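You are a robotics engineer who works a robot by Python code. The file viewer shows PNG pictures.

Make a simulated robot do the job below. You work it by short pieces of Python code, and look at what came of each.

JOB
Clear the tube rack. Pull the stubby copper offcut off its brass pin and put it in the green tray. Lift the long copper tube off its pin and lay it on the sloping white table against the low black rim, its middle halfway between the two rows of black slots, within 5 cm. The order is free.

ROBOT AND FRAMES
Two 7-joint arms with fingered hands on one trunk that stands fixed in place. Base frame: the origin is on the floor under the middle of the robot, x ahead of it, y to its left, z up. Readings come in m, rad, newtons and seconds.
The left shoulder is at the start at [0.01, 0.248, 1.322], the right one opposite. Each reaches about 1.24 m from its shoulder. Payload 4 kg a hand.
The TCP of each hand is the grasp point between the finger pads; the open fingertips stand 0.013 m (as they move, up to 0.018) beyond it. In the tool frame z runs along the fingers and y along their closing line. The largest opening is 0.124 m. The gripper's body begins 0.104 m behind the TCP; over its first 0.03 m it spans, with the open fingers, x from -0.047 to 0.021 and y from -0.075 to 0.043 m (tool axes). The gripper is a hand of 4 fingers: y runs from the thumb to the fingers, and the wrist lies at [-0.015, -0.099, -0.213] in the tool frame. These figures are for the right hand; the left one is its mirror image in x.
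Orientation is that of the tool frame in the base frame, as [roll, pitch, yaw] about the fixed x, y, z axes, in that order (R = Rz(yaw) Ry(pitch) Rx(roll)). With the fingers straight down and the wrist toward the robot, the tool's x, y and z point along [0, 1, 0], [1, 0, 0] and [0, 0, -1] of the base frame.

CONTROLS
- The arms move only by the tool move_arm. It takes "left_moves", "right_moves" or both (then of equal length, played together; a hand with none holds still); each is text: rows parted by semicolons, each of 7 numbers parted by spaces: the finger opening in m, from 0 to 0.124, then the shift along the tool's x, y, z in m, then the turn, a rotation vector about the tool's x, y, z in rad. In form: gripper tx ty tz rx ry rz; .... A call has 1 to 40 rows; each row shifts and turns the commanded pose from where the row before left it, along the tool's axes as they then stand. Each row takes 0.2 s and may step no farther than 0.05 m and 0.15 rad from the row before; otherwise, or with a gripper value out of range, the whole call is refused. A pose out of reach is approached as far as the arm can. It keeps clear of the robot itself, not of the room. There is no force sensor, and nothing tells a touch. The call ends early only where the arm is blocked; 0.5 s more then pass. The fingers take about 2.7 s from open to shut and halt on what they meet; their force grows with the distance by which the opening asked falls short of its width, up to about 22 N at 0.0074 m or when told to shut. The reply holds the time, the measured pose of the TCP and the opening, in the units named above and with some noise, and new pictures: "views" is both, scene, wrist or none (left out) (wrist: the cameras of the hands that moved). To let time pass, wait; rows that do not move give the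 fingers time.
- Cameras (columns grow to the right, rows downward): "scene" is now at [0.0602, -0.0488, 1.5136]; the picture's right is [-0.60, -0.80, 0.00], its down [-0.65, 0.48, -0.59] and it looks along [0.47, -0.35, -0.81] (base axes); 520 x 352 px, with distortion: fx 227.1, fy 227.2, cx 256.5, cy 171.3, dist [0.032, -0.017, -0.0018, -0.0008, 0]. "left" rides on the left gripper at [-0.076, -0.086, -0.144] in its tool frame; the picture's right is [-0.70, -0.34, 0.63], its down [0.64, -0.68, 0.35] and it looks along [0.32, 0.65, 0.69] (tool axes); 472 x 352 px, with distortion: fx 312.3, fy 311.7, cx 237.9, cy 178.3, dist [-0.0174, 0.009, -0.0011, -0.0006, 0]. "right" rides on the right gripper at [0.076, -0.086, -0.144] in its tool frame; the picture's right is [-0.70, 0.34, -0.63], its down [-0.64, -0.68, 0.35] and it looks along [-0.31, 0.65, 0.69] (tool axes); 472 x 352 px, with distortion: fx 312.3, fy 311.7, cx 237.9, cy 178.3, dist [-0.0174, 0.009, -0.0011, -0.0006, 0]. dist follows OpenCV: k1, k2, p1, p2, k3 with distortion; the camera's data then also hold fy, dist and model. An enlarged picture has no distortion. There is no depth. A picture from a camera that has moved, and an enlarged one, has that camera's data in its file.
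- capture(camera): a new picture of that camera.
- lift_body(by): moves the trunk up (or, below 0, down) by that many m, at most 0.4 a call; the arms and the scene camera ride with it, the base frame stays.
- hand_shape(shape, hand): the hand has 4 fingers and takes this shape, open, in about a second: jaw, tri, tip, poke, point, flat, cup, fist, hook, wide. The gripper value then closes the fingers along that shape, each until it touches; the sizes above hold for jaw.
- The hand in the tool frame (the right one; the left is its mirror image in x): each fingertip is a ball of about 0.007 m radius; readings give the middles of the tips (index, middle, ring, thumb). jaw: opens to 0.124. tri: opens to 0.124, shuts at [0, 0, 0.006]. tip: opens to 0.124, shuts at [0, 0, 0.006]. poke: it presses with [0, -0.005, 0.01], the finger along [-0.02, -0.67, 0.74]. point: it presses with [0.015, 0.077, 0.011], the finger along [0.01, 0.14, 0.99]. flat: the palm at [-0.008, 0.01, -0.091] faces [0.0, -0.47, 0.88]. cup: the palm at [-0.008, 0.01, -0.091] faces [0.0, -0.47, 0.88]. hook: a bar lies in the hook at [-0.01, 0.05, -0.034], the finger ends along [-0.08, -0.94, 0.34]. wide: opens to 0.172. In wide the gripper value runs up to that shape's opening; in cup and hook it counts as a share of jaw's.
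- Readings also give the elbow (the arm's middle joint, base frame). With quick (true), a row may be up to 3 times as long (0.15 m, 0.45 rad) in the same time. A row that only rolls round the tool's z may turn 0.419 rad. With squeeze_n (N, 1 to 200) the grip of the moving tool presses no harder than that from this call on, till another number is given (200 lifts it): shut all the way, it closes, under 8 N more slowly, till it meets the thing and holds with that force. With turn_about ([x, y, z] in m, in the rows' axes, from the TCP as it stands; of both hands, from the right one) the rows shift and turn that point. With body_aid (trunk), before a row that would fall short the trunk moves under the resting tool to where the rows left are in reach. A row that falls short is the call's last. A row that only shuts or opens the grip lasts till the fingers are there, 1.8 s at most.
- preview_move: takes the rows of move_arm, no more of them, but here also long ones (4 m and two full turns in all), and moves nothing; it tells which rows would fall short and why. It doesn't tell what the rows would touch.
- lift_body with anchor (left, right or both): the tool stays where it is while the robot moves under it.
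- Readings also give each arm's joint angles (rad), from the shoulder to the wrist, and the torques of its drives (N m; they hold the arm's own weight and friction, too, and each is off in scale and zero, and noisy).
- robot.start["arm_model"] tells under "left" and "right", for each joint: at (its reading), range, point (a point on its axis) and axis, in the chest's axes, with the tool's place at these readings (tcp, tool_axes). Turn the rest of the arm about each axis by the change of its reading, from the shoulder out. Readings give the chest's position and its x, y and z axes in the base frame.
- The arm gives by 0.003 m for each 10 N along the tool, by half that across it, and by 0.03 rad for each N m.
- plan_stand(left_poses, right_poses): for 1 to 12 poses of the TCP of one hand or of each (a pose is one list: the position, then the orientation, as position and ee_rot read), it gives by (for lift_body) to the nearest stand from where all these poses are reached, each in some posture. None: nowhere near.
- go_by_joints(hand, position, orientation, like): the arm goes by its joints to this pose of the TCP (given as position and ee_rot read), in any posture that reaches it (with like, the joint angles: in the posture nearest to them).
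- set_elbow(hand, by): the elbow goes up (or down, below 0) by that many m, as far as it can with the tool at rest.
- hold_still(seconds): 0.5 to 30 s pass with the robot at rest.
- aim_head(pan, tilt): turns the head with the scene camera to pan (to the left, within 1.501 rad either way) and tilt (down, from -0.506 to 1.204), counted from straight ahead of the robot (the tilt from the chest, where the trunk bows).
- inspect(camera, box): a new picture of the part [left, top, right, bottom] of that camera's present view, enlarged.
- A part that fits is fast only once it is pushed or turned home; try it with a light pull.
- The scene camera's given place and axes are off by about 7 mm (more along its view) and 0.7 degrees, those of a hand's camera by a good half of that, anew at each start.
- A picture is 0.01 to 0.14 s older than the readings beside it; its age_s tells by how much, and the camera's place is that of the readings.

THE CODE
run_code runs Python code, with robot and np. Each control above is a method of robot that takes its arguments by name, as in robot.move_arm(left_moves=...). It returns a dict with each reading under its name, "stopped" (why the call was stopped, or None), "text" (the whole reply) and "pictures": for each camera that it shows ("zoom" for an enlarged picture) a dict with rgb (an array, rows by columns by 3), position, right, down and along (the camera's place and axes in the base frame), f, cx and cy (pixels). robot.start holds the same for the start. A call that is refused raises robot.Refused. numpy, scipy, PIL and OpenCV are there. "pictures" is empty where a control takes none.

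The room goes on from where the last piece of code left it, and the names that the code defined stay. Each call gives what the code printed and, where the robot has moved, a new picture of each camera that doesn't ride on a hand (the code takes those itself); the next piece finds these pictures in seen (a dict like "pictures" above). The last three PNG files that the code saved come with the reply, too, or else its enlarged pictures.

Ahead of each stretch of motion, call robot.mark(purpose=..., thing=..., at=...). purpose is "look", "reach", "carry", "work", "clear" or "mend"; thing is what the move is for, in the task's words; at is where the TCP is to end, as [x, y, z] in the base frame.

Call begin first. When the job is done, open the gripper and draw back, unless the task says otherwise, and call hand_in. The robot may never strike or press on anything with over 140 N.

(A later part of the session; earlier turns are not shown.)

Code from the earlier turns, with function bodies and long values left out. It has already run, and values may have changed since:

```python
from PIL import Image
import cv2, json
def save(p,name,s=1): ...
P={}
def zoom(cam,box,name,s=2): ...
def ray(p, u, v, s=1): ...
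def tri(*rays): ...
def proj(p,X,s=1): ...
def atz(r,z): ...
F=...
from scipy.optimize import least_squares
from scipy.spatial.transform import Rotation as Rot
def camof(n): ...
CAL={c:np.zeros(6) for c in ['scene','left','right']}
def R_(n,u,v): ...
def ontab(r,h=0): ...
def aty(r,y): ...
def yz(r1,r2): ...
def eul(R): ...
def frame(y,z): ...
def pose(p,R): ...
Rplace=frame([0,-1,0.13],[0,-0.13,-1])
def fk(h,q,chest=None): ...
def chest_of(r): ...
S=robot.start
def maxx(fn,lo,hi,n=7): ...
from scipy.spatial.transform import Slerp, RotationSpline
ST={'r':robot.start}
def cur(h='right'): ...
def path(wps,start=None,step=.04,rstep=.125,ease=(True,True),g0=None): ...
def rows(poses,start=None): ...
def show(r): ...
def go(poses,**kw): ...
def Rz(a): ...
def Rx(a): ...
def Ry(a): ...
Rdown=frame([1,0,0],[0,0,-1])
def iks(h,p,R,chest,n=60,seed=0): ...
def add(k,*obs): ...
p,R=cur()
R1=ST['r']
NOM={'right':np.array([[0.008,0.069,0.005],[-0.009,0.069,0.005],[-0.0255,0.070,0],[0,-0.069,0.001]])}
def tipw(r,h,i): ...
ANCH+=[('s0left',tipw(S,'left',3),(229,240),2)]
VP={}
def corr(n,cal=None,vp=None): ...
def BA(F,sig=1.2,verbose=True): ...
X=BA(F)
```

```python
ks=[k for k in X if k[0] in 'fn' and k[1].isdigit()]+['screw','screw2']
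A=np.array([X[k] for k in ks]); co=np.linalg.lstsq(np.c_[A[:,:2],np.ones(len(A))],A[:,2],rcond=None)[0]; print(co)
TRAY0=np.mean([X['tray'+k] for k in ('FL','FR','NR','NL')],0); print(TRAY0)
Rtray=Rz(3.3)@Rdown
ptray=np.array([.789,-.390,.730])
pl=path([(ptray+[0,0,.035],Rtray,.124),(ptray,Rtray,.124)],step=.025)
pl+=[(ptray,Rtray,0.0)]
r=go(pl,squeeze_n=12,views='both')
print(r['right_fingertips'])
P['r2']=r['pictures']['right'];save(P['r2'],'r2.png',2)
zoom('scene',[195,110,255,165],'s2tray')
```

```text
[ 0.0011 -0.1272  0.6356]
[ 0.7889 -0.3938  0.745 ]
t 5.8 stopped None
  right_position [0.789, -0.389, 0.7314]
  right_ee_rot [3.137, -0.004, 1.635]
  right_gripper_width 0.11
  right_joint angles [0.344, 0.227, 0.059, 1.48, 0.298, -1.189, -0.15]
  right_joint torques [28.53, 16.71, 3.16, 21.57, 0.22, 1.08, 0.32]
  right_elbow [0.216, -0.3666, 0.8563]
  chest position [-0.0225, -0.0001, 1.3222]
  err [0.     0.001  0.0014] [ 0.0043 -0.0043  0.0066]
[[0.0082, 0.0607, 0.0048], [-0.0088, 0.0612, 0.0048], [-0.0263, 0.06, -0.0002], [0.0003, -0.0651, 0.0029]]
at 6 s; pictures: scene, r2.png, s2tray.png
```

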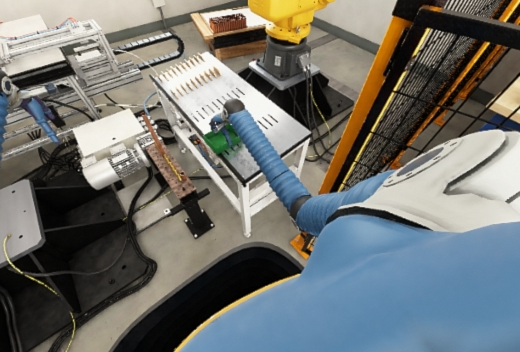

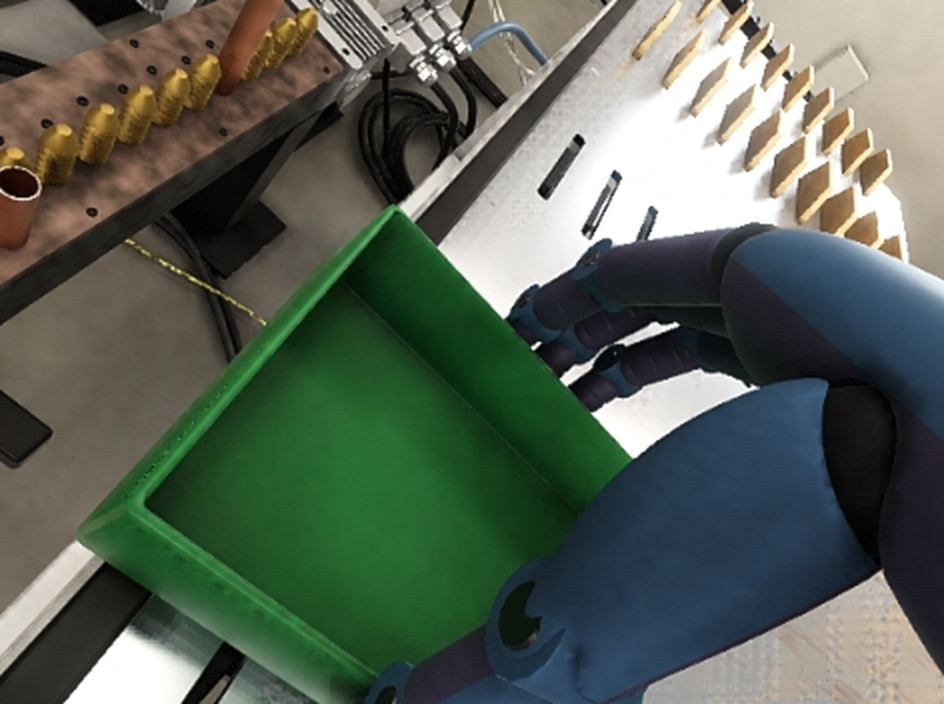

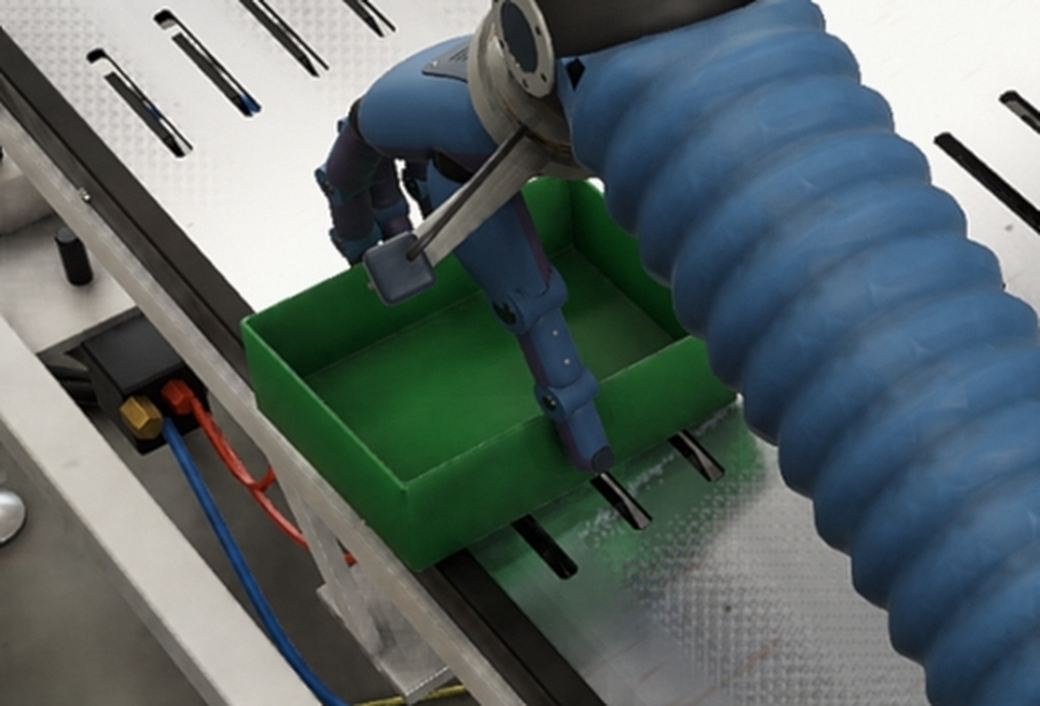

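```python
zoom('right',[0,40,110,140],'r2off')
G0=cur()
Rside=Rx(-10.1)@G0[1]
pside=np.array([.772,-.502,.733])
robot.mark(purpose='carry',thing='green tray (aside, to free the rim for the long tube)',at=list(pside))
pl=path([(G0[0]+[0,-.002,.025],G0[1],0),(np.array([.783,-.435,.768]),Rx(-4)@G0[1],0),(pside+[0,.004,.02],Rside,0),(pside+[0,0,.005],Rside,0)],step=.025)
r=go(pl,views='both')
P['r3']=r['pictures']['right'];save(P['r3'],'r3.png',2)
zoom('scene',[205,100,275,160],'s3tray')
```

```text
t 8.0 stopped None
  right_position [0.7711, -0.5043, 0.7373]
  right_ee_rot [-3.131, 0.174, 1.638]
  right_gripper_width 0.1106
  right_joint angles [0.321, 0.342, 0.075, 1.475, 0.269, -1.164, -0.229]
  right_joint torques [28.13, 24.29, 4.84, 21.88, 0.11, 1.19, 0.23]
  right_elbow [0.1996, -0.4234, 0.8698]
  chest position [-0.0235, -0.0018, 1.3204]
  err [-0.0009 -0.0023 -0.0007] [-0.0023  0.0036  0.0014]
at 8 s; pictures: scene, r2off.png, r3.png, s3tray.png
```

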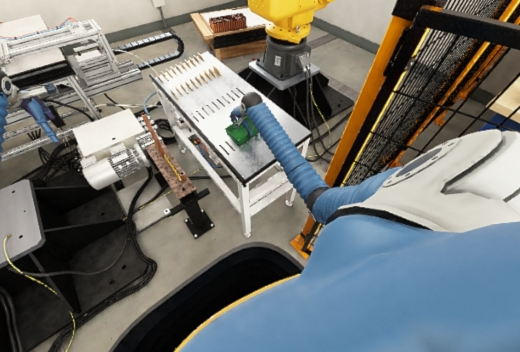

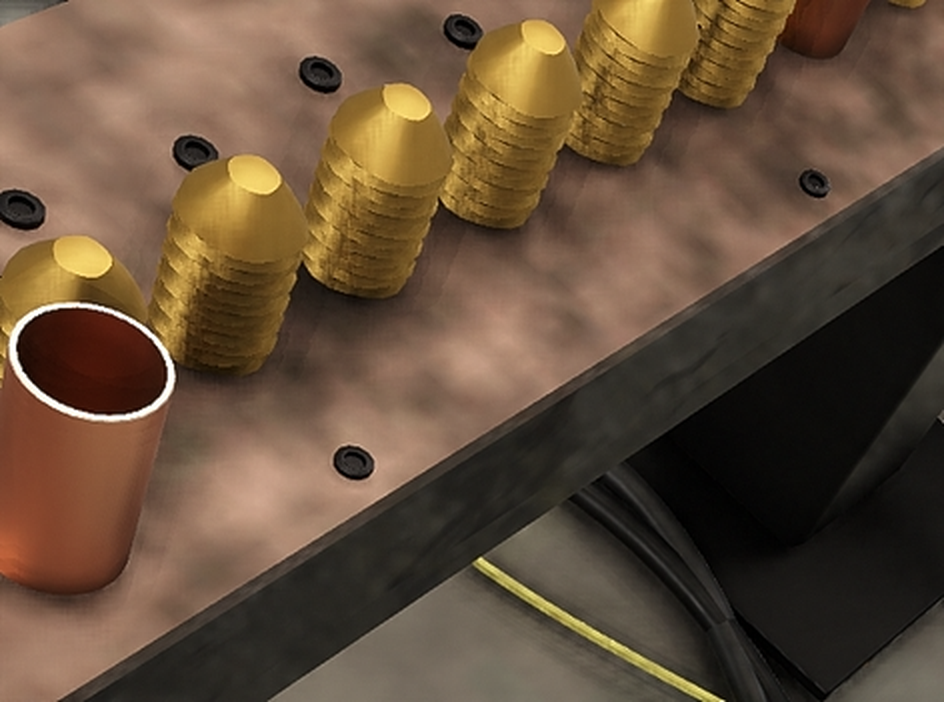

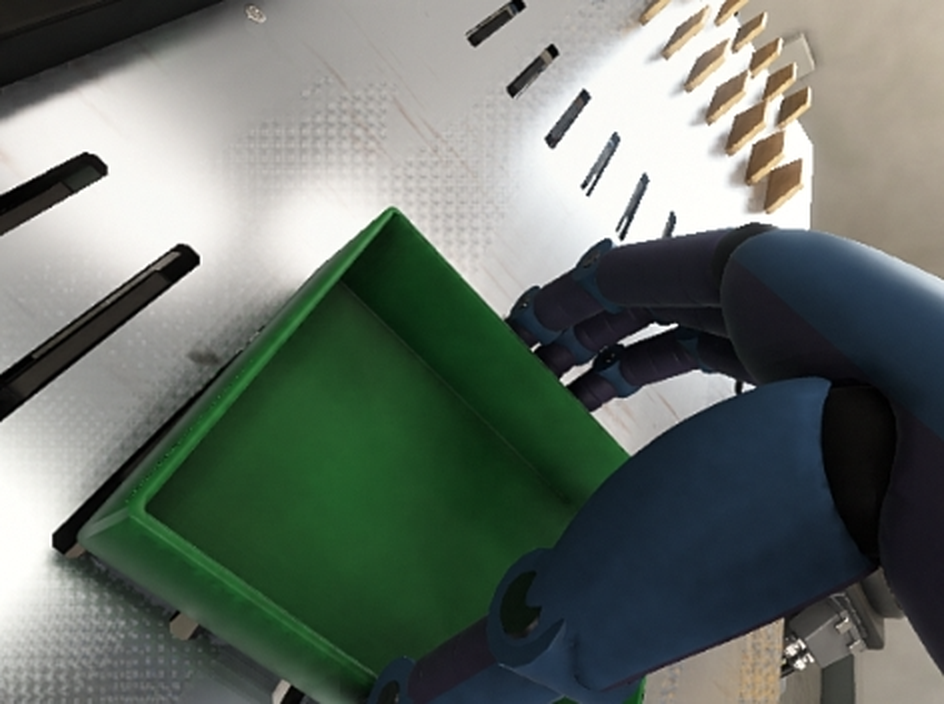

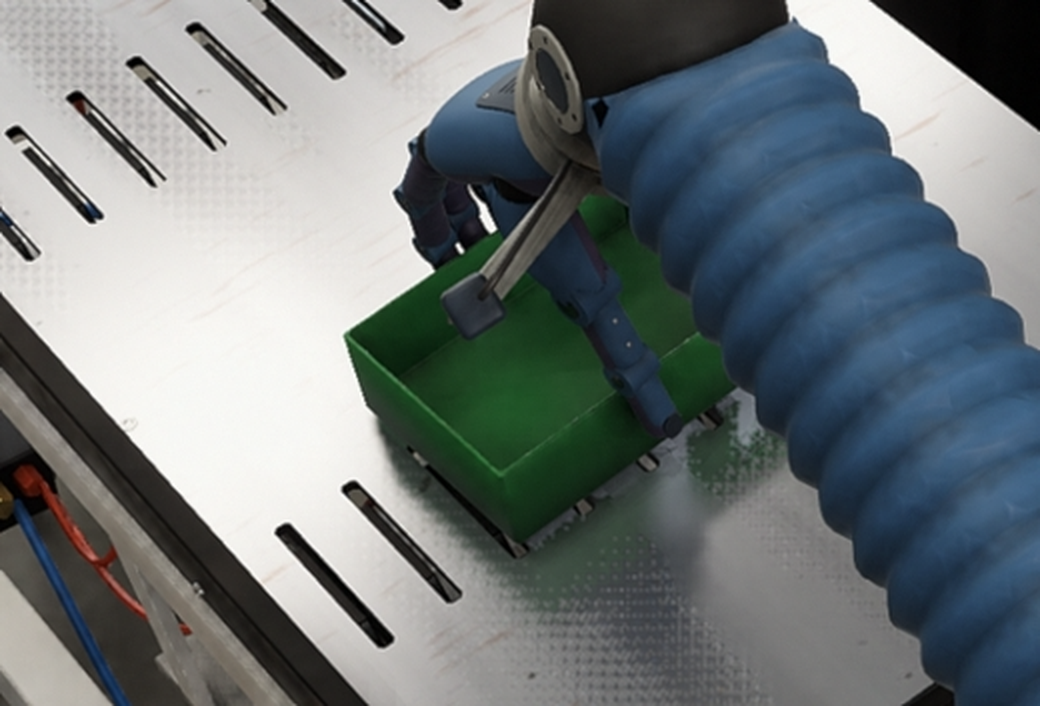

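```python
def htab(p): return p[2]-(co[0]*p[0]+co[1]*p[1]+co[2])
b,e=tri(R_('s3tray',517,541),R_('r3',79,535)); print('NL bottom',b,e,htab(b))
b,e=tri(R_('s3tray',502,475),R_('r3',136,507)); print('NL top',b,e,htab(b))
b,e=tri(R_('s3tray',346,335),R_('r3',393,210)); print('FL top',b,e,htab(b))
b,e=tri(R_('s3tray',283,529),R_('r3',98,164)); print('slot1 far',b,e,htab(b))
b,e=tri(R_('s3tray',351,487),R_('r3',189,255)); print('slot2 far',b,e,htab(b))
b,e=tri(R_('s3tray',130,423),R_('r3',256,14)); print('screw',b,e,htab(b))
print('offcut top',tri(R_('s0rack2',589,389),R_('r2off',92,361)),'pin10',tri(R_('s0rack2',546,394),R_('r2off',83,257)),'pin9',tri(R_('s0rack2',519,354),R_('r2off',255,175)))
def Rpk(a): return Rz(a)@frame([0,-1,0],[1,0,0])
for a in [0,10,20,30,40]:
    for z in [.61,.64]:
        print(a,z,robot.plan_stand(right_poses=[pose([1.12,-.147,z],Rpk(a))])['text'])
print('off',robot.plan_stand(right_poses=[pose([.9,-.167,.49],Rz(-45)@Rdown)])['text'])
print('place',robot.plan_stand(right_poses=[pose([.91,-.38,.70],Rplace)])['text'])
```

```text
NL bottom [ 0.7152 -0.44    0.6985] [0.0002500287076306127, 0.0002500287076307119] 0.006086616096194097
NL top [ 0.7159 -0.4358  0.7391] [0.00011137226776650827, 0.00011137226776648871] 0.047183156404676185
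FL top [ 0.8255 -0.4318  0.7351] [0.0004095776557072079, 0.00040957765570748505] 0.04364406821338329
slot1 far [ 0.7948 -0.3736  0.681 ] [0.00024458839259029015, 0.0002445883925904095] -0.0030988687624996514
slot2 far [ 0.7938 -0.4076  0.6858] [0.00022798033366654976, 0.00022798033366655375] -0.0025480211277040254
screw [ 0.8906 -0.3543  0.6795] [0.00024948746332250493, 0.00024948746332276547] -0.0021656893331601923
offcut top (array([ 0.8987, -0.1662,  0.4989]), [2.1400768212991743e-05, 2.1400768213026248e-05]) pin10 (array([ 0.9174, -0.147 ,  0.4895]), [0.0002515132762748513, 0.00025151327627486993]) pin9 (array([ 0.9523, -0.1472,  0.4895]), [6.371550690446549e-05, 6.37155069046391e-05])
0 0.61 by: -0.4
0 0.64 by: -0.4
10 0.61 by: -0.4
10 0.64 by: -0.4
20 0.61 by: -0.4
20 0.64 by: -0.4
30 0.61 by: -0.4
30 0.64 by: -0.4
40 0.61 by: -0.4
40 0.64 by: -0.4
off by: -0.4
place by: -0.4
at 8 s; pictures: scene
```

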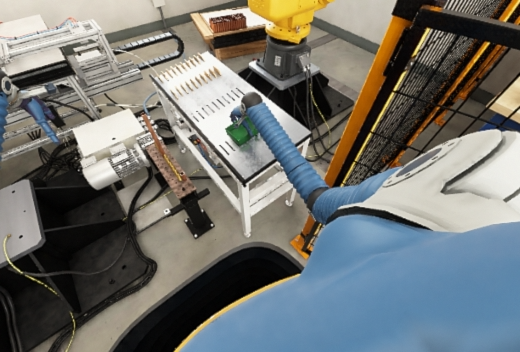

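```python
TUBE=np.array([1.124,-.147])
Rp=Rpk(10)
pgr=np.array([*TUBE,.617])-Rp[:,2]*.004
DZ=.32
ppre=pgr-Rp[:,2]*.07+[0,0,DZ]
p,R=cur()
pset=p+[0,0,-.004]
def mid(Ra,Rb,f): return Slerp([0,1],Rot.from_matrix([Ra,Rb]))(f).as_matrix()
pl2=path([(pset-R[:,2]*.045,R,.124),(np.array([.82,-.43,.86]),mid(R,Rp,.22),.11),(ppre,Rp,.075)],start=(pset,R),step=.045,rstep=.14,g0=.124)
print(len(pl2),robot.preview_move(right_moves=rows([(pset,R,.124)]+pl2))['text'])
ch=(np.array([.02,0,1.0]),np.eye(3))
for nm,pp,RR in [('pre',ppre-[0,0,DZ],Rp),('grasp',pgr,Rp)]:
    print(nm)
    for q,pts in sorted(iks('right',pp,RR,ch,12),key=lambda a:a[1][3][1]): print(q.round(2),pts[3],pts[5])
```

```text
19 right hand would fall short: row 20 (row 20: joint 7 at its end (1 is at the shoulder); short by 0.003 m and 0.017 rad; another posture of the arm reaches the last pose; with body_aid the robot looks for a place from which the rows are in reach)
right fingertips at the last pose, as now bent (base frame): [[1.067, -0.218, 0.945], [1.067, -0.218, 0.928], [1.063, -0.219, 0.912], [1.044, -0.094, 0.936]]
pre
[ 1.11  0.38 -1.62  1.14 -0.4  -1.32 -2.76] [ 0.4997 -0.4047  0.7844] [ 0.824  -0.0993  0.6021]
[ 0.53 -0.2   0.01  1.14 -1.56 -0.56  2.92] [ 0.345  -0.1424  0.5828] [ 0.824  -0.0993  0.602 ]
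[ 0.53 -0.22  0.04  1.14  1.54  0.54 -0.22] [ 0.3442 -0.1327  0.5848] [ 0.824  -0.0992  0.6021]
[ 0.53 -0.23  0.05  1.14 -1.6  -0.53  2.92] [ 0.344  -0.1314  0.5851] [ 0.824  -0.0993  0.602 ]
[ 0.56 -0.38  0.32  1.14 -1.92 -0.36  3.  ] [ 0.3441 -0.0633  0.6101] [ 0.824  -0.0993  0.6021]
[ 0.56 -0.38  0.32  1.14 -1.93 -0.36  3.  ] [ 0.3442 -0.0625  0.6106] [ 0.824  -0.0993  0.6021]
[ 0.57 -0.4   0.35  1.14  1.17  0.35 -0.12] [ 0.3448 -0.0556  0.6144] [ 0.824  -0.0992  0.6021]
grasp
[ 1.16  0.23 -1.68  0.84 -0.35 -1.17 -2.7 ] [ 0.5258 -0.3292  0.7977] [ 0.8929 -0.0871  0.6021]
[ 0.72 -0.22  0.09  0.84  1.32  0.55  0.03] [ 0.4158 -0.1341  0.6447] [ 0.8929 -0.0871  0.6021]
[ 0.72 -0.26  0.18  0.84  1.22  0.52  0.05] [ 0.415  -0.1201  0.6486] [ 0.8929 -0.0871  0.6021]
[ 0.77 -0.38  0.51  0.84  0.74  0.4   0.23] [ 0.4175 -0.0681  0.6744] [ 0.8929 -0.0871  0.6021]
[ 0.78 -0.4   0.56  0.84  0.66  0.38  0.27] [ 0.4186 -0.0613  0.6794] [ 0.8929 -0.0871  0.6021]
at 8 s; pictures: scene
```

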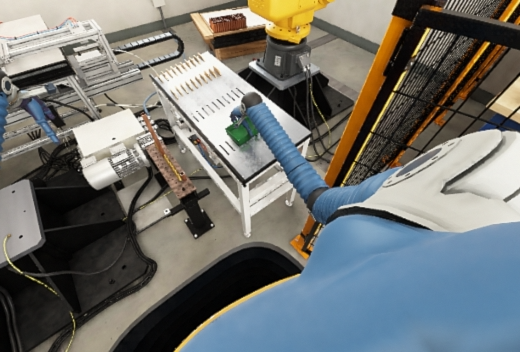

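```python
def RpkD(a): return Rz(a)@frame([0,1,0],[1,0,0])
Rp=RpkD(-48)
pgr=np.array([*TUBE,.607])-Rp[:,2]*.004
DZ=.33
ppre=pgr-Rp[:,2]*.055+[0,0,DZ]
pl2=path([(pset-R[:,2]*.045,R,.124),(np.array([.82,-.42,.86]),mid(R,Rp,.22),.11),(ppre,Rp,.075)],start=(pset,R),step=.045,rstep=.14,g0=.124)
print(len(pl2),robot.preview_move(right_moves=rows([(pset,R,.124)]+pl2+[(pgr+[0,0,DZ]-Rp[:,2]*.025,Rp,.075),(pgr+[0,0,DZ],Rp,.075)]))['text'])
ch=(np.array([.02,0,.99]),np.eye(3))
Rpl=frame([0,1,-0.127],[0,-0.127,-1])
for nm,pp,RR,c in [('pre',ppre-[0,0,DZ],Rp,ch),('grasp',pgr,Rp,ch),('place',np.array([.9,-.385,.70]),Rpl,(np.array([-.005,0,1.19]),np.eye(3)))]:
    print(nm)
    for q,pts in sorted(iks('right',pp,RR,c,12),key=lambda a:a[1][3][1]): print(q.round(2),pts[3],pts[5])
```

```text
16 every row is in reach
right fingertips at the last pose, as now bent (base frame): [[1.171, -0.106, 0.93], [1.171, -0.106, 0.947], [1.168, -0.102, 0.963], [1.076, -0.189, 0.938]]
pre
[ 1.17  0.19 -1.64  0.94 -0.46 -1.03  0.4 ] [ 0.5299 -0.3093  0.7901] [ 0.8682 -0.0111  0.6219]
[ 1.01  0.17 -1.28  0.94 -0.68 -0.94  0.23] [ 0.4997 -0.3018  0.7285] [ 0.8682 -0.0111  0.6219]
[ 0.97  0.16 -1.18  0.94 -0.74 -0.91  0.18] [ 0.4905 -0.2953  0.7123] [ 0.8682 -0.0111  0.6219]
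[ 0.94  0.15 -1.12  0.94 -0.78 -0.89  0.16] [ 0.4847 -0.2905  0.7028] [ 0.8682 -0.0111  0.6219]
[ 0.78  0.01 -0.66  0.94 -1.09 -0.7  -0.04] [ 0.4406 -0.2309  0.6435] [ 0.8682 -0.0111  0.6219]
[ 0.7  -0.12 -0.35  0.94 -1.32 -0.55 -0.14] [ 0.4145 -0.1718  0.6237] [ 0.8682 -0.0111  0.6219]
grasp
[ 1.07  0.17 -1.35  0.81 -0.66 -0.85  0.33] [ 0.5136 -0.2995  0.7531] [ 0.905  -0.052   0.6219]
[ 0.99  0.14 -1.12  0.81 -0.81 -0.79  0.23] [ 0.4974 -0.2875  0.7221] [ 0.905  -0.052   0.6219]
[ 0.95  0.12 -1.03  0.81 -0.87 -0.76  0.19] [ 0.4902 -0.2798  0.7096] [ 0.905  -0.052   0.6219]
[ 0.89  0.08 -0.84  0.81 -1.   -0.7   0.12] [ 0.4765 -0.2609  0.688 ] [ 0.905  -0.052   0.6219]
[ 0.79 -0.07 -0.39  0.81 -1.33 -0.52 -0.01] [ 0.4477 -0.1984  0.6546] [ 0.905  -0.052   0.6219]
[ 0.79 -0.07 -0.39  0.81 -1.33 -0.52 -0.01] [ 0.4473 -0.1971  0.6543] [ 0.905  -0.052   0.6219]
[ 0.79 -0.37  0.39  0.81  0.81  0.19 -2.91] [ 0.4269 -0.0694  0.6744] [ 0.905  -0.0519  0.6219]
[ 0.8  -0.39  0.44  0.81  0.68  0.18 -2.83] [ 0.4272 -0.0623  0.6789] [ 0.905  -0.0519  0.6219]
place
[ 1.11  0.58 -1.14  0.8   1.71 -1.36 -1.5 ] [ 0.4431 -0.5024  1.0073] [ 0.9149 -0.4565  0.924 ]
[ 1.04  0.54 -0.94  0.8   1.54 -1.43 -1.49] [ 0.4382 -0.49    0.9814] [ 0.9149 -0.4565  0.924 ]
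[ 1.    0.52 -0.81  0.8   1.44 -1.48 -1.5 ] [ 0.436  -0.4798  0.9662] [ 0.9149 -0.4565  0.924 ]
[ 0.94  0.44 -0.54  0.8   1.2  -1.58 -1.52] [ 0.4338 -0.451   0.9363] [ 0.9149 -0.4565  0.924 ]
at 8 s; pictures: scene
```

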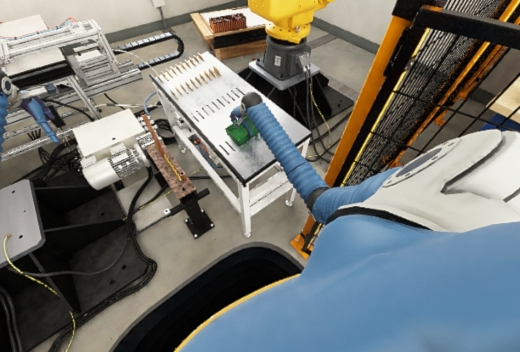

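```python
r=go([(pset+[0,0,.001],R,0),(pset,R,0),(pset,R,.124)],views='none')
G1=cur()
robot.mark(purpose='reach',thing='long copper tube',at=list(pgr))
p,R=cur()
pl2=path([(p-R[:,2]*.045,R,.124),(np.array([.82,-.42,.86]),mid(R,Rp,.22),.11),(ppre,Rp,.075)],step=.045,rstep=.14,g0=.124)
r=go(pl2,views='both')
print(r['left_position'],r['left_elbow'])
P['r4']=r['pictures']['right'];save(P['r4'],'r4.png',2)
zoom('scene',[190,100,280,170],'s4tray')
zoom('scene',[0,20,220,200],'s4all')
```

```text
t 9.8 stopped None
  right_position [0.7723, -0.5027, 0.7332]
  right_ee_rot [-3.133, 0.175, 1.638]
  right_gripper_width 0.1202
  right_joint angles [0.319, 0.34, 0.073, 1.466, 0.269, -1.155, -0.23]
  right_joint torques [26.96, 24.92, 5.13, 21.7, 0.02, 1.05, 0.27]
  right_elbow [0.1975, -0.4226, 0.8674]
  chest position [-0.0237, -0.0017, 1.3204]
  err [ 0.0012  0.0016 -0.0001] [-0.0009 -0.002   0.0003]
t 14.2 stopped None
  right_position [1.0863, -0.1048, 0.9372]
  right_ee_rot [-1.231, 1.566, -2.071]
  right_gripper_width 0.0749
  right_joint angles [0.908, 0.0, -0.775, 0.747, -1.073, -0.696, 0.11]
  right_joint torques [44.59, -7.14, 5.88, 17.88, -0.72, -0.05, 0.37]
  right_elbow [0.4321, -0.2201, 1.022]
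  chest position [-0.0224, 0.0007, 1.3197]
  err [ 0.0018 -0.0016  0.0002] [-0.0042  0.0023 -0.0022]
[0.8647, 0.1365, 1.0194] [0.4077, 0.3955, 1.0194]
at 14 s; pictures: scene, r4.png, s4tray.png, s4all.png
```

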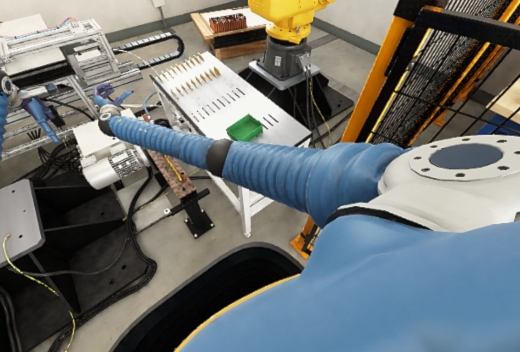

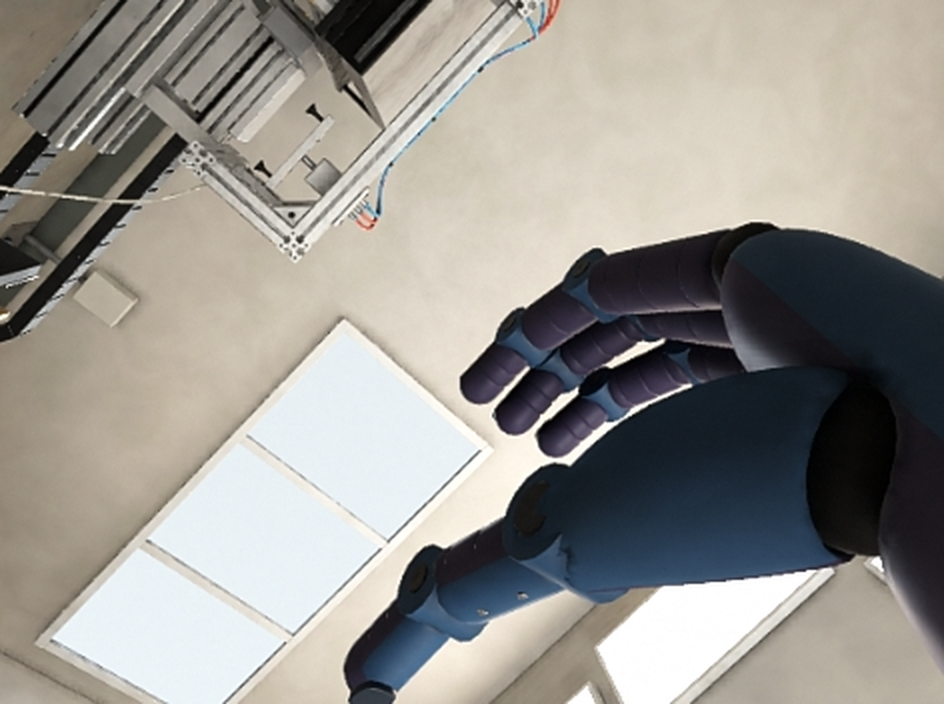

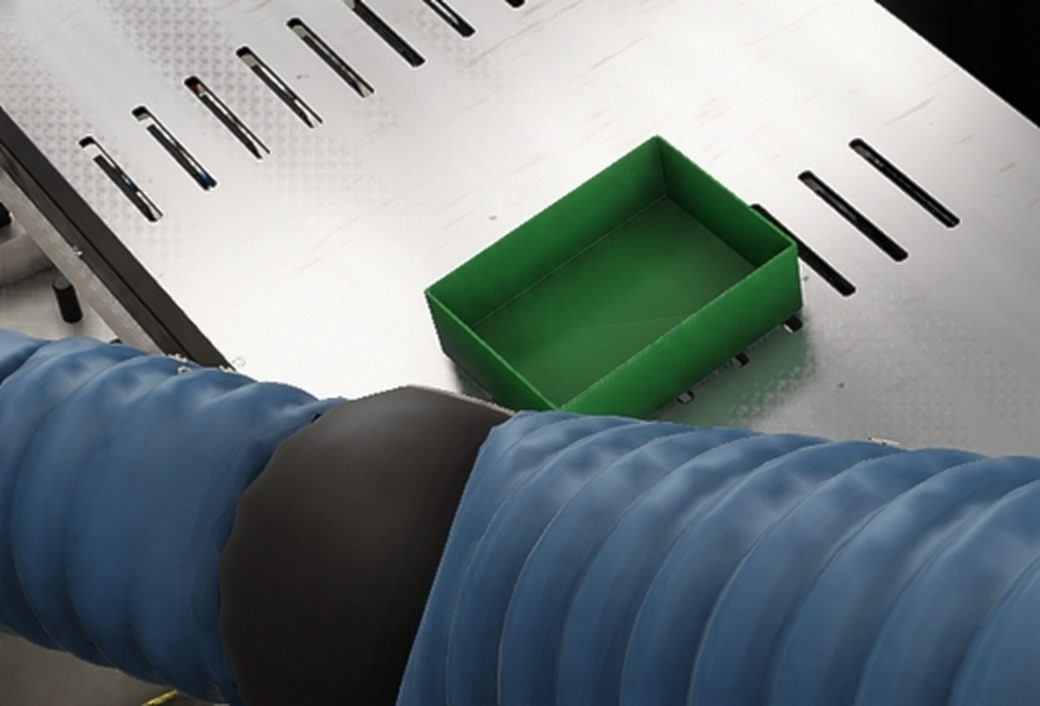

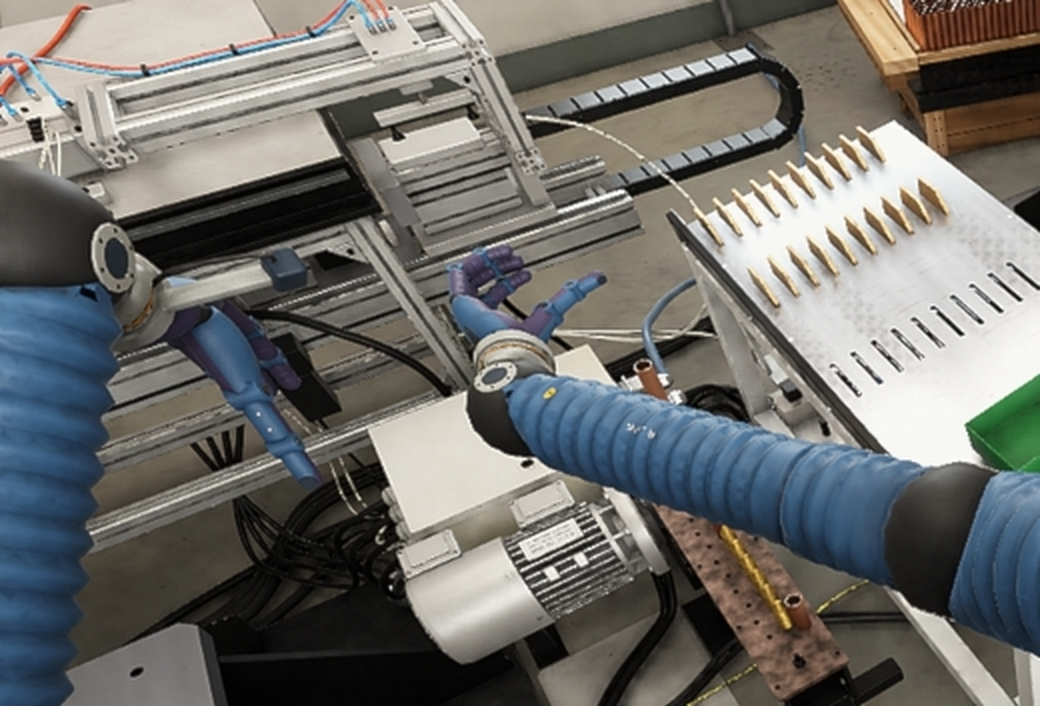

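```python
print('corner',atz(R_('s0tab',556,624),.70),atz(R_('s0tab',572,686),.665),atz(R_('s0tab',520,650),.655))
r=robot.lift_body(by=-.22); show(r); print(r['chest axes'],r['left_position'],r['left_elbow'],r['trunk travel left (down, up)'])
```

```text
corner [ 0.5456 -0.3346  0.7   ] [ 0.5265 -0.3298  0.665 ] [ 0.5701 -0.3236  0.655 ]
t 17.5 stopped None
  right_position [1.0836, -0.1052, 0.7197]
  right_ee_rot [2.137, 1.568, 1.294]
  right_gripper_width 0.0749
  right_joint angles [0.927, -0.007, -0.632, 0.897, -1.103, -0.681, -0.037]
  right_joint torques [42.84, -8.35, 5.47, 20.95, -0.57, 0.23, 0.17]
  right_elbow [0.4309, -0.224, 0.7622]
  chest position [0.002, 0.0005, 1.1013]
[[0.9925, -0.0001, -0.1219], [0.0, 1.0, -0.0009], [0.1219, 0.0009, 0.9925]] [0.8634, 0.1365, 0.8017] [0.4109, 0.3482, 0.7547] [-0.258, 0.22]
at 17 s; pictures: scene
```

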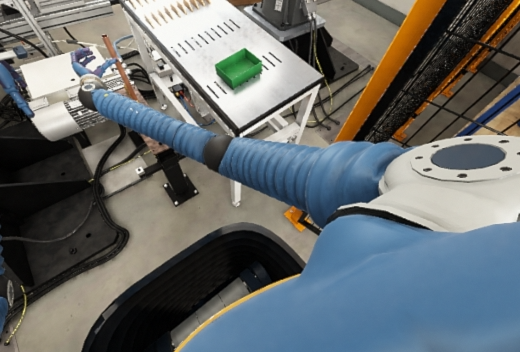

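```python
r=robot.lift_body(by=-.112); show(r); print(r['chest axes'],r['left_position'],r['left_elbow'],r['trunk travel left (down, up)'])
R5=r
P['r5']=robot.capture(camera='right')['pictures']['right'];save(P['r5'],'r5.png',2)
P['l5']=robot.capture(camera='left')['pictures']['left'];save(P['l5'],'l5.png',2)
zoom('scene',[60,0,190,130],'s5hand')
```

```text
t 19.4 stopped None
  right_position [1.0838, -0.1045, 0.6091]
  right_ee_rot [1.237, 1.568, 0.397]
  right_gripper_width 0.0749
  right_joint angles [0.976, -0.035, -0.499, 1.051, -1.112, -0.656, -0.204]
  right_joint torques [38.84, -8.99, 3.51, 21.44, -0.57, 0.52, 0.16]
  right_elbow [0.4232, -0.2123, 0.6004]
  chest position [0.0313, 0.0007, 0.981]
[[0.9642, -0.0002, -0.2652], [0.0, 1.0, -0.0007], [0.2652, 0.0007, 0.9642]] [0.8645, 0.1363, 0.6919] [0.4246, 0.3108, 0.6027] [-0.146, 0.332]
at 19 s; pictures: scene, r5.png, l5.png, s5hand.png
```

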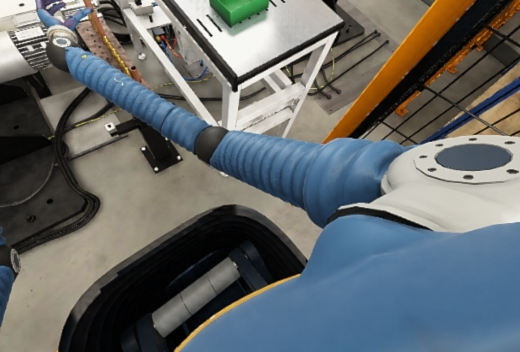

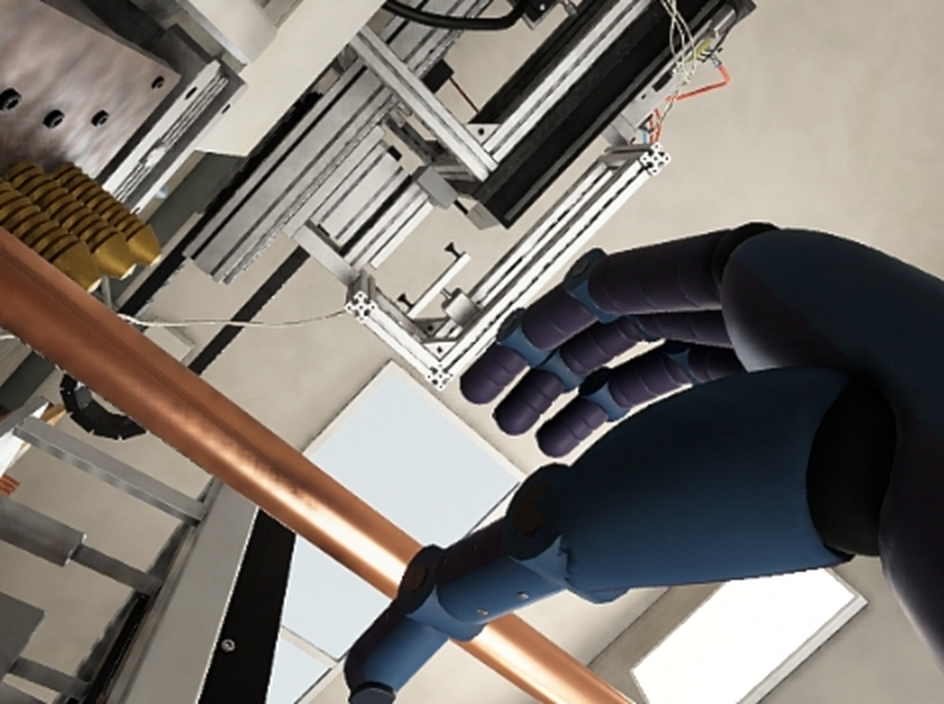

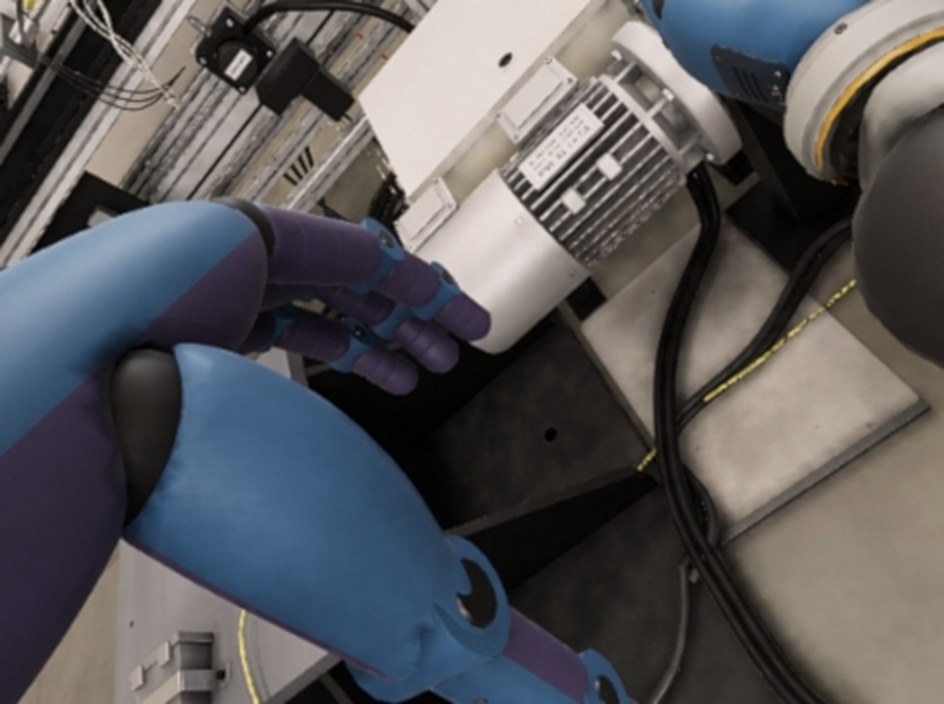

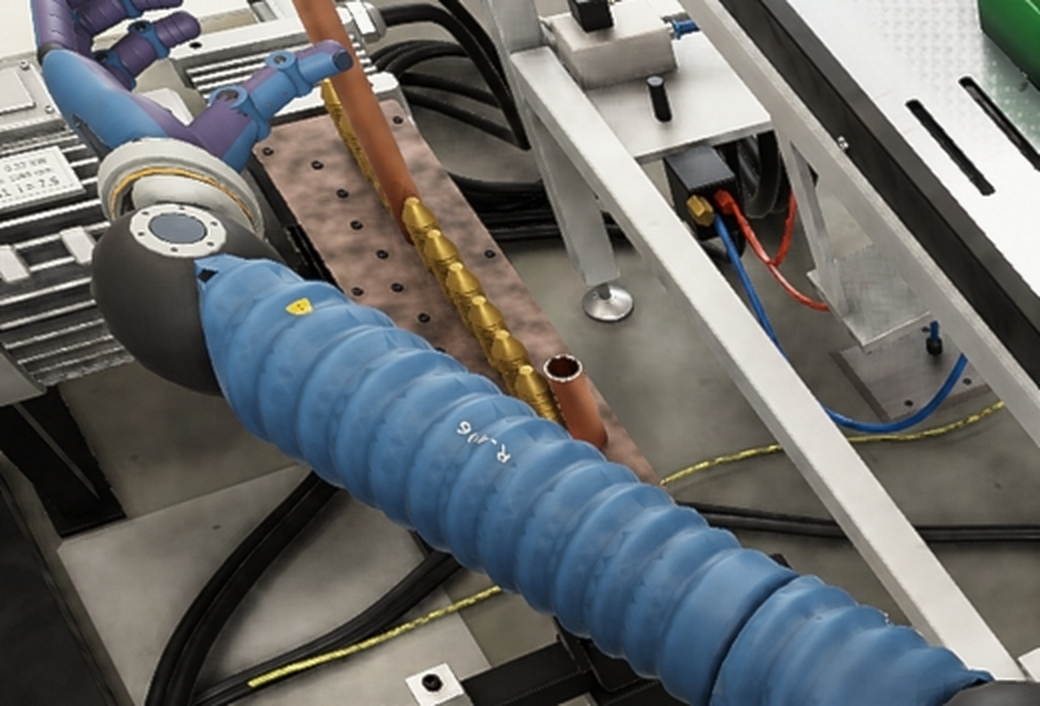

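```python
def az(r): return np.degrees(np.arctan2(r[1][1],r[1][0]))
c=corr('r5'); o=c['position']; print(o)
for u,v in [(0,226),(200,378),(420,545),(631,703),(0,325),(200,467),(395,600),(543,703)]:
    rr=R_('r5',u,v); print((u,v),round(az(rr),2),round(o[2]+rr[1][2]/np.hypot(*rr[1][:2])*np.linalg.norm(TUBE-o[:2]),3))
d=TUBE-o[:2]; print('pred',np.degrees(np.arctan2(d[1],d[0])),'half',np.degrees(np.arcsin(.011/np.linalg.norm(d))),np.linalg.norm(d))
for k in ['pFL','h1','h2','h3','pin1','pin2','pin3']: print(k,proj(c,X[k],2))
for u,v in [(315,0),(400,195)]:
    rr=R_('s5hand',u,v); print('scene', rr[0]+rr[1]*(1.124-rr[0][0])/rr[1][0])
print('offcut',atz(R_('s5hand',563,368),.499))
```

```text
[ 0.9278 -0.0559  0.5308]
(0, 226) -22.5 0.467
(200, 378) -22.52 0.536
(420, 545) -22.59 0.632
(631, 703) -22.62 0.757
(0, 325) -28.19 0.486
(200, 467) -28.24 0.554
(395, 600) -27.98 0.636
(543, 703) -27.97 0.716
pred -24.910200362100948 half 2.9142673614805092 0.21635812144456498
pFL [164.6487  79.3999]
h1 [109.3821 115.5666]
h2 [ 63.0503 114.5918]
h3 [19.9757 94.099 ]
pin1 [166.238  260.5753]
pin2 [139.4679 270.3887]
pin3 [103.6508 286.0398]
scene [ 1.124  -0.1501  0.6013]
scene [ 1.124  -0.1466  0.4746]
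offcut [ 0.8994 -0.1678  0.499 ]
at 19 s; pictures: none, as the robot has not moved
```

```python
TUBE=np.array([1.1245,-.1488])
pgr=np.array([*TUBE,.606])-Rp[:,2]*.0035
pl=path([(pgr,Rp,.05)],step=.02,g0=.075)
pl+=[(pgr,Rp,0.0)]
r=go(pl,squeeze_n=20,views='both')
print(r['right_fingertips'])
P['r6']=r['pictures']['right'];save(P['r6'],'r6.png',2)
zoom('scene',[50,0,150,80],'s6hand')
```

```text
t 23.2 stopped None
  right_position [1.1227, -0.1459, 0.6018]
  right_ee_rot [-2.343, 1.567, 3.101]
  right_gripper_width 0.0183
  right_joint angles [1.052, -0.002, -0.511, 0.916, -1.133, -0.599, -0.103]
  right_joint torques [43.64, -6.88, 4.63, 23.04, -0.71, 0.37, 0.12]
  right_elbow [0.4545, -0.2344, 0.6293]
  chest position [0.032, 0.0015, 0.9805]
  err [ 0.0005  0.0003 -0.0042] [ 0.0002  0.0038 -0.0014]
[[0.0075, 0.0178, 0.0042], [-0.0095, 0.0174, 0.0044], [-0.0264, 0.0169, -0.0007], [-0.0006, -0.016, 0.0063]]
at 23 s; pictures: scene, r6.png, s6hand.png
```

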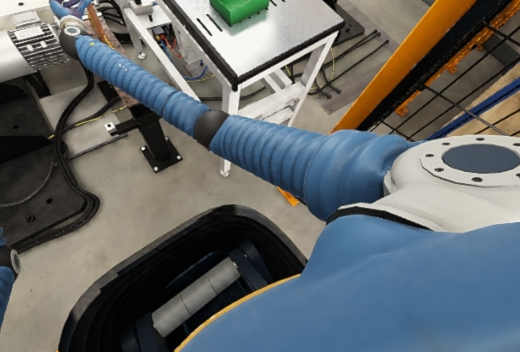

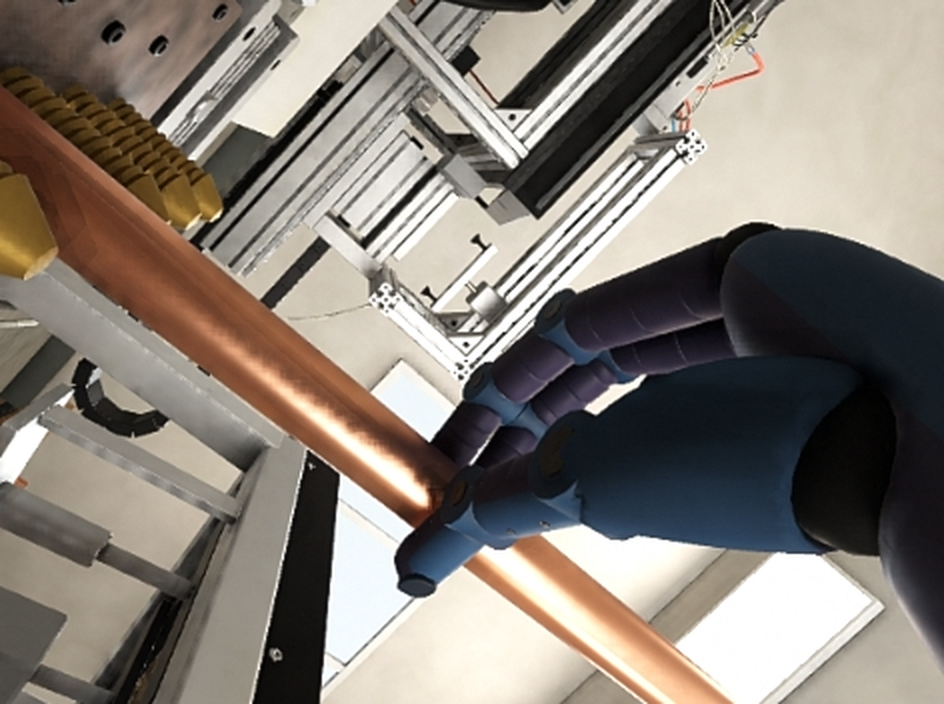

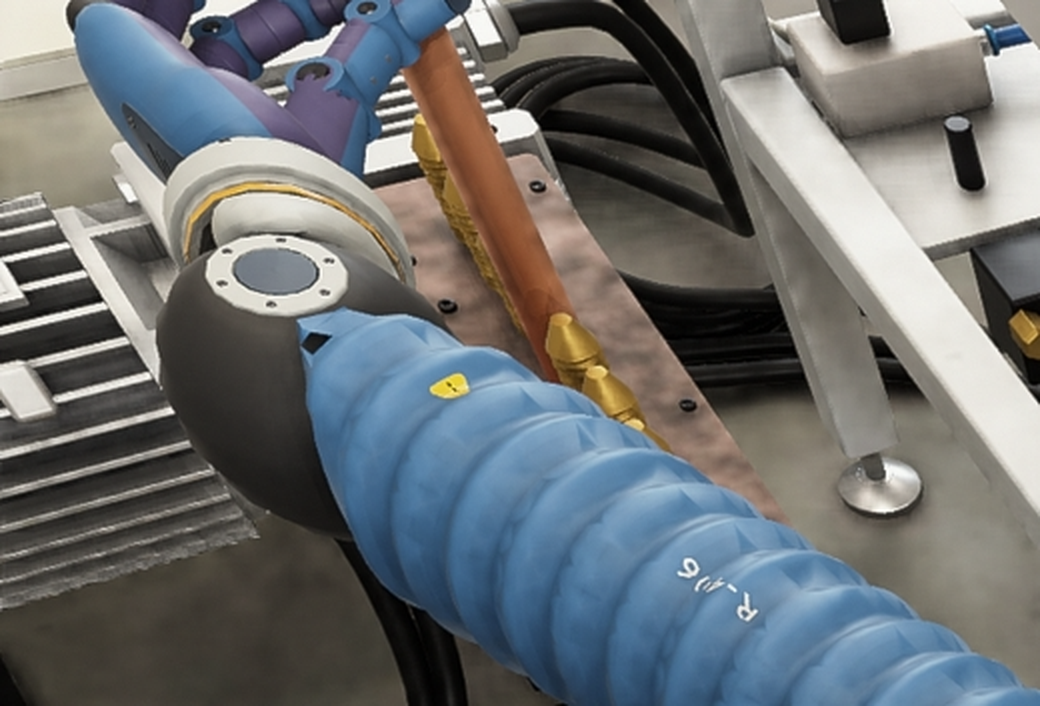

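```python
def tube_in_tool(n,r,up,lo,rad=.011):
    p=np.array(r['right_position']);R=Rot.from_euler('xyz',r['right_ee_rot']).as_matrix()
    o=R.T@(corr(n)['position']-p)
    def nrm(pts):
        D=np.array([R.T@R_(n,u,v)[1] for u,v in pts]); v=np.linalg.svd(D)[2][-1]; return v*np.sign(v[2]),D
    n1,D1=nrm(up);n2,D2=nrm(lo)
    ax=np.cross(n1,n2);ax/=np.linalg.norm(ax)*np.sign(ax[0])
    nm=n1+n2;nm/=np.linalg.norm(nm)
    half=np.arccos(n1@n2)/2; d=np.cross(ax,nm); d*=np.sign(d[2]); c=o+d*rad/np.sin(half); c=c-ax*c[0]/ax[0]
    print('axis',ax,'centre by width',c)
    for x in (-.1,0,.1): print('x',x,'z if y=0.0008:',(nm@o-nm[0]*x-nm[1]*.0008)/nm[2])
tube_in_tool('r6',r,[(0,85),(200,252),(430,443),(737,703)],[(58,262),(200,366),(415,527),(646,703)])
```

```text
axis [ 0.996  -0.0462 -0.0761] centre by width [0.     0.0044 0.0125]
x -0.1 z if y=0.0008: 0.005799536120849057
x 0 z if y=0.0008: 0.0062494166336566
x 0.1 z if y=0.0008: 0.006699297146464144
at 23 s; pictures: none, as the robot has not moved
```

```python
zoom('right',[60,90,300,330],'r6z')
def edges(n,p0,p1,half,N=25,skip=()):
    im=P[n]['rgb'].astype(float); from scipy.ndimage import map_coordinates
    red=(im[...,0]-im[...,2])/(im.sum(-1)+30)
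    p0=np.array(p0)/2;p1=np.array(p1)/2; d=(p1-p0)/np.linalg.norm(p1-p0); nn=np.array([d[1],-d[0]]); U=[];L=[]
    for t in np.linspace(0,1,N):
        c=p0+t*(p1-p0); s=np.arange(-half/2,half/2,.25); q=c+s[:,None]*nn
        v=map_coordinates(red,[q[:,1],q[:,0]],order=1); m=np.where(v>.12)[0]
        if len(m) and m[0]>0 and m[-1]<len(s)-1: U.append(q[m[-1]]*2+.5);L.append(q[m[0]]*2+.5)
    return np.array(U),np.array(L)
U1,L1=edges('r6',(160,278),(400,470),60);U2,L2=edges('r6',(560,595),(650,672),48,10)
im=np.array(Image.open('r6.png'))
for q in np.r_[U1,L1,U2,L2]: cv2.circle(im,tuple(int(a) for a in q),2,(0,255,0),-1)
Image.fromarray(im).save('dbg.png')
tube_in_tool('r6',r,np.r_[U1,U2],np.r_[L1,L2])
```

```text
axis [ 0.9981 -0.033  -0.0521] centre by width [0.     0.0038 0.0109]
x -0.1 z if y=0.0008: 0.0051385246772329175
x 0 z if y=0.0008: 0.005650330361020953
x 0.1 z if y=0.0008: 0.0061621360448089885
at 23 s; pictures: r6z.png, dbg.png
```

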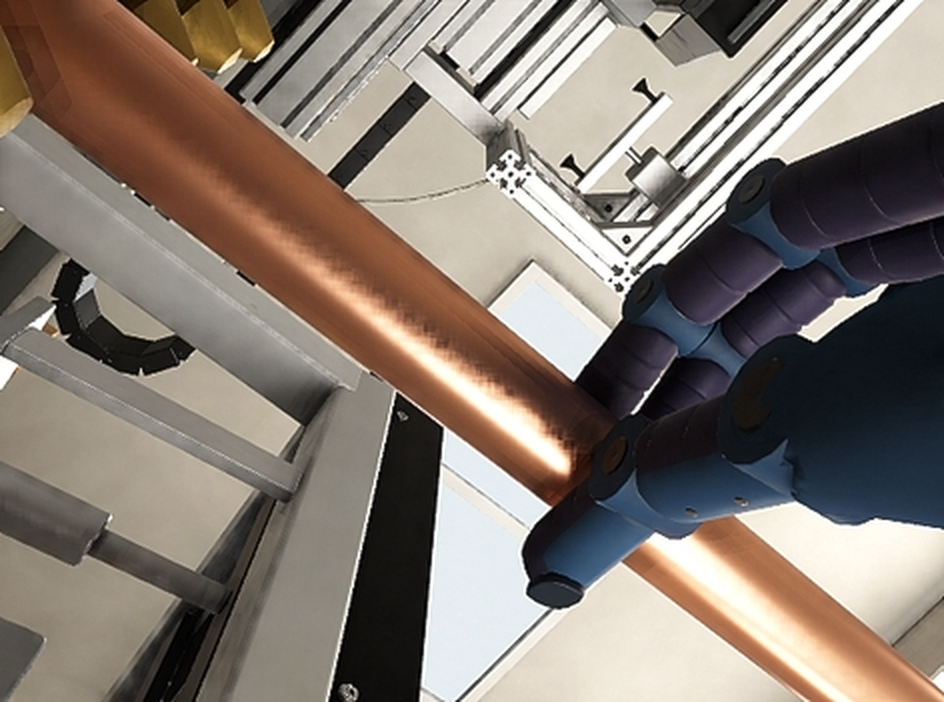

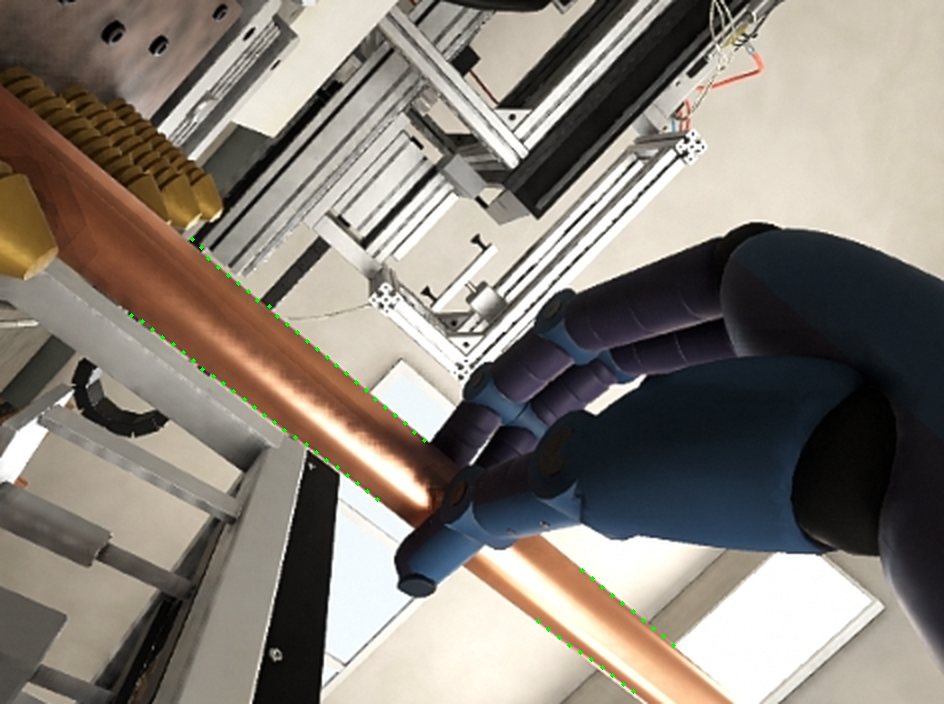

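```python
ntab=np.array([-co[0],-co[1],1]);ntab/=np.linalg.norm(ntab)
def tabz(x,y): return co[0]*x+co[1]*y+co[2]
Rpl=Rx(3)@frame([0,1,co[1]],-ntab)
cT=np.array([.897,-.386,tabz(.897,-.386)])+ntab*.011
pplace=cT-Rpl@np.array([0,.0008,.0056])
print(pplace,Rpl)
robot.mark(purpose='carry',thing='long copper tube',at=list(pplace))
r=robot.lift_body(by=.20); show(r); print(r['right_fingertips'],r['left_position'])
P['r7']=robot.capture(camera='right')['pictures']['right'];save(P['r7'],'r7.png',2)
zoom('scene',[60,20,220,180],'s7hand')
```

```text
[ 0.897  -0.385   0.7023] [[-1.     -0.      0.0011]
 [-0.0001  0.9973 -0.0741]
 [-0.0011 -0.0741 -0.9973]]
t 26.3 stopped None
  right_position [1.1245, -0.1455, 0.7998]
  right_ee_rot [3.092, 1.568, 2.25]
  right_gripper_width 0.0
  right_joint angles [0.977, -0.035, -0.607, 0.613, -1.274, -0.569, 0.194]
  right_joint torques [45.26, -6.03, 3.9, 19.94, -0.52, -0.39, 0.15]
  right_elbow [0.4539, -0.2115, 0.9033]
  chest position [-0.0128, 0.0009, 1.1869]
[[0.0084, 0.0076, 0.005], [-0.0089, 0.0062, 0.0048], [-0.026, 0.0037, 0.0002], [-0.0005, -0.0032, 0.0061]] [0.8648, 0.1366, 0.8861]
at 27 s; pictures: scene, r7.png, s7hand.png
```

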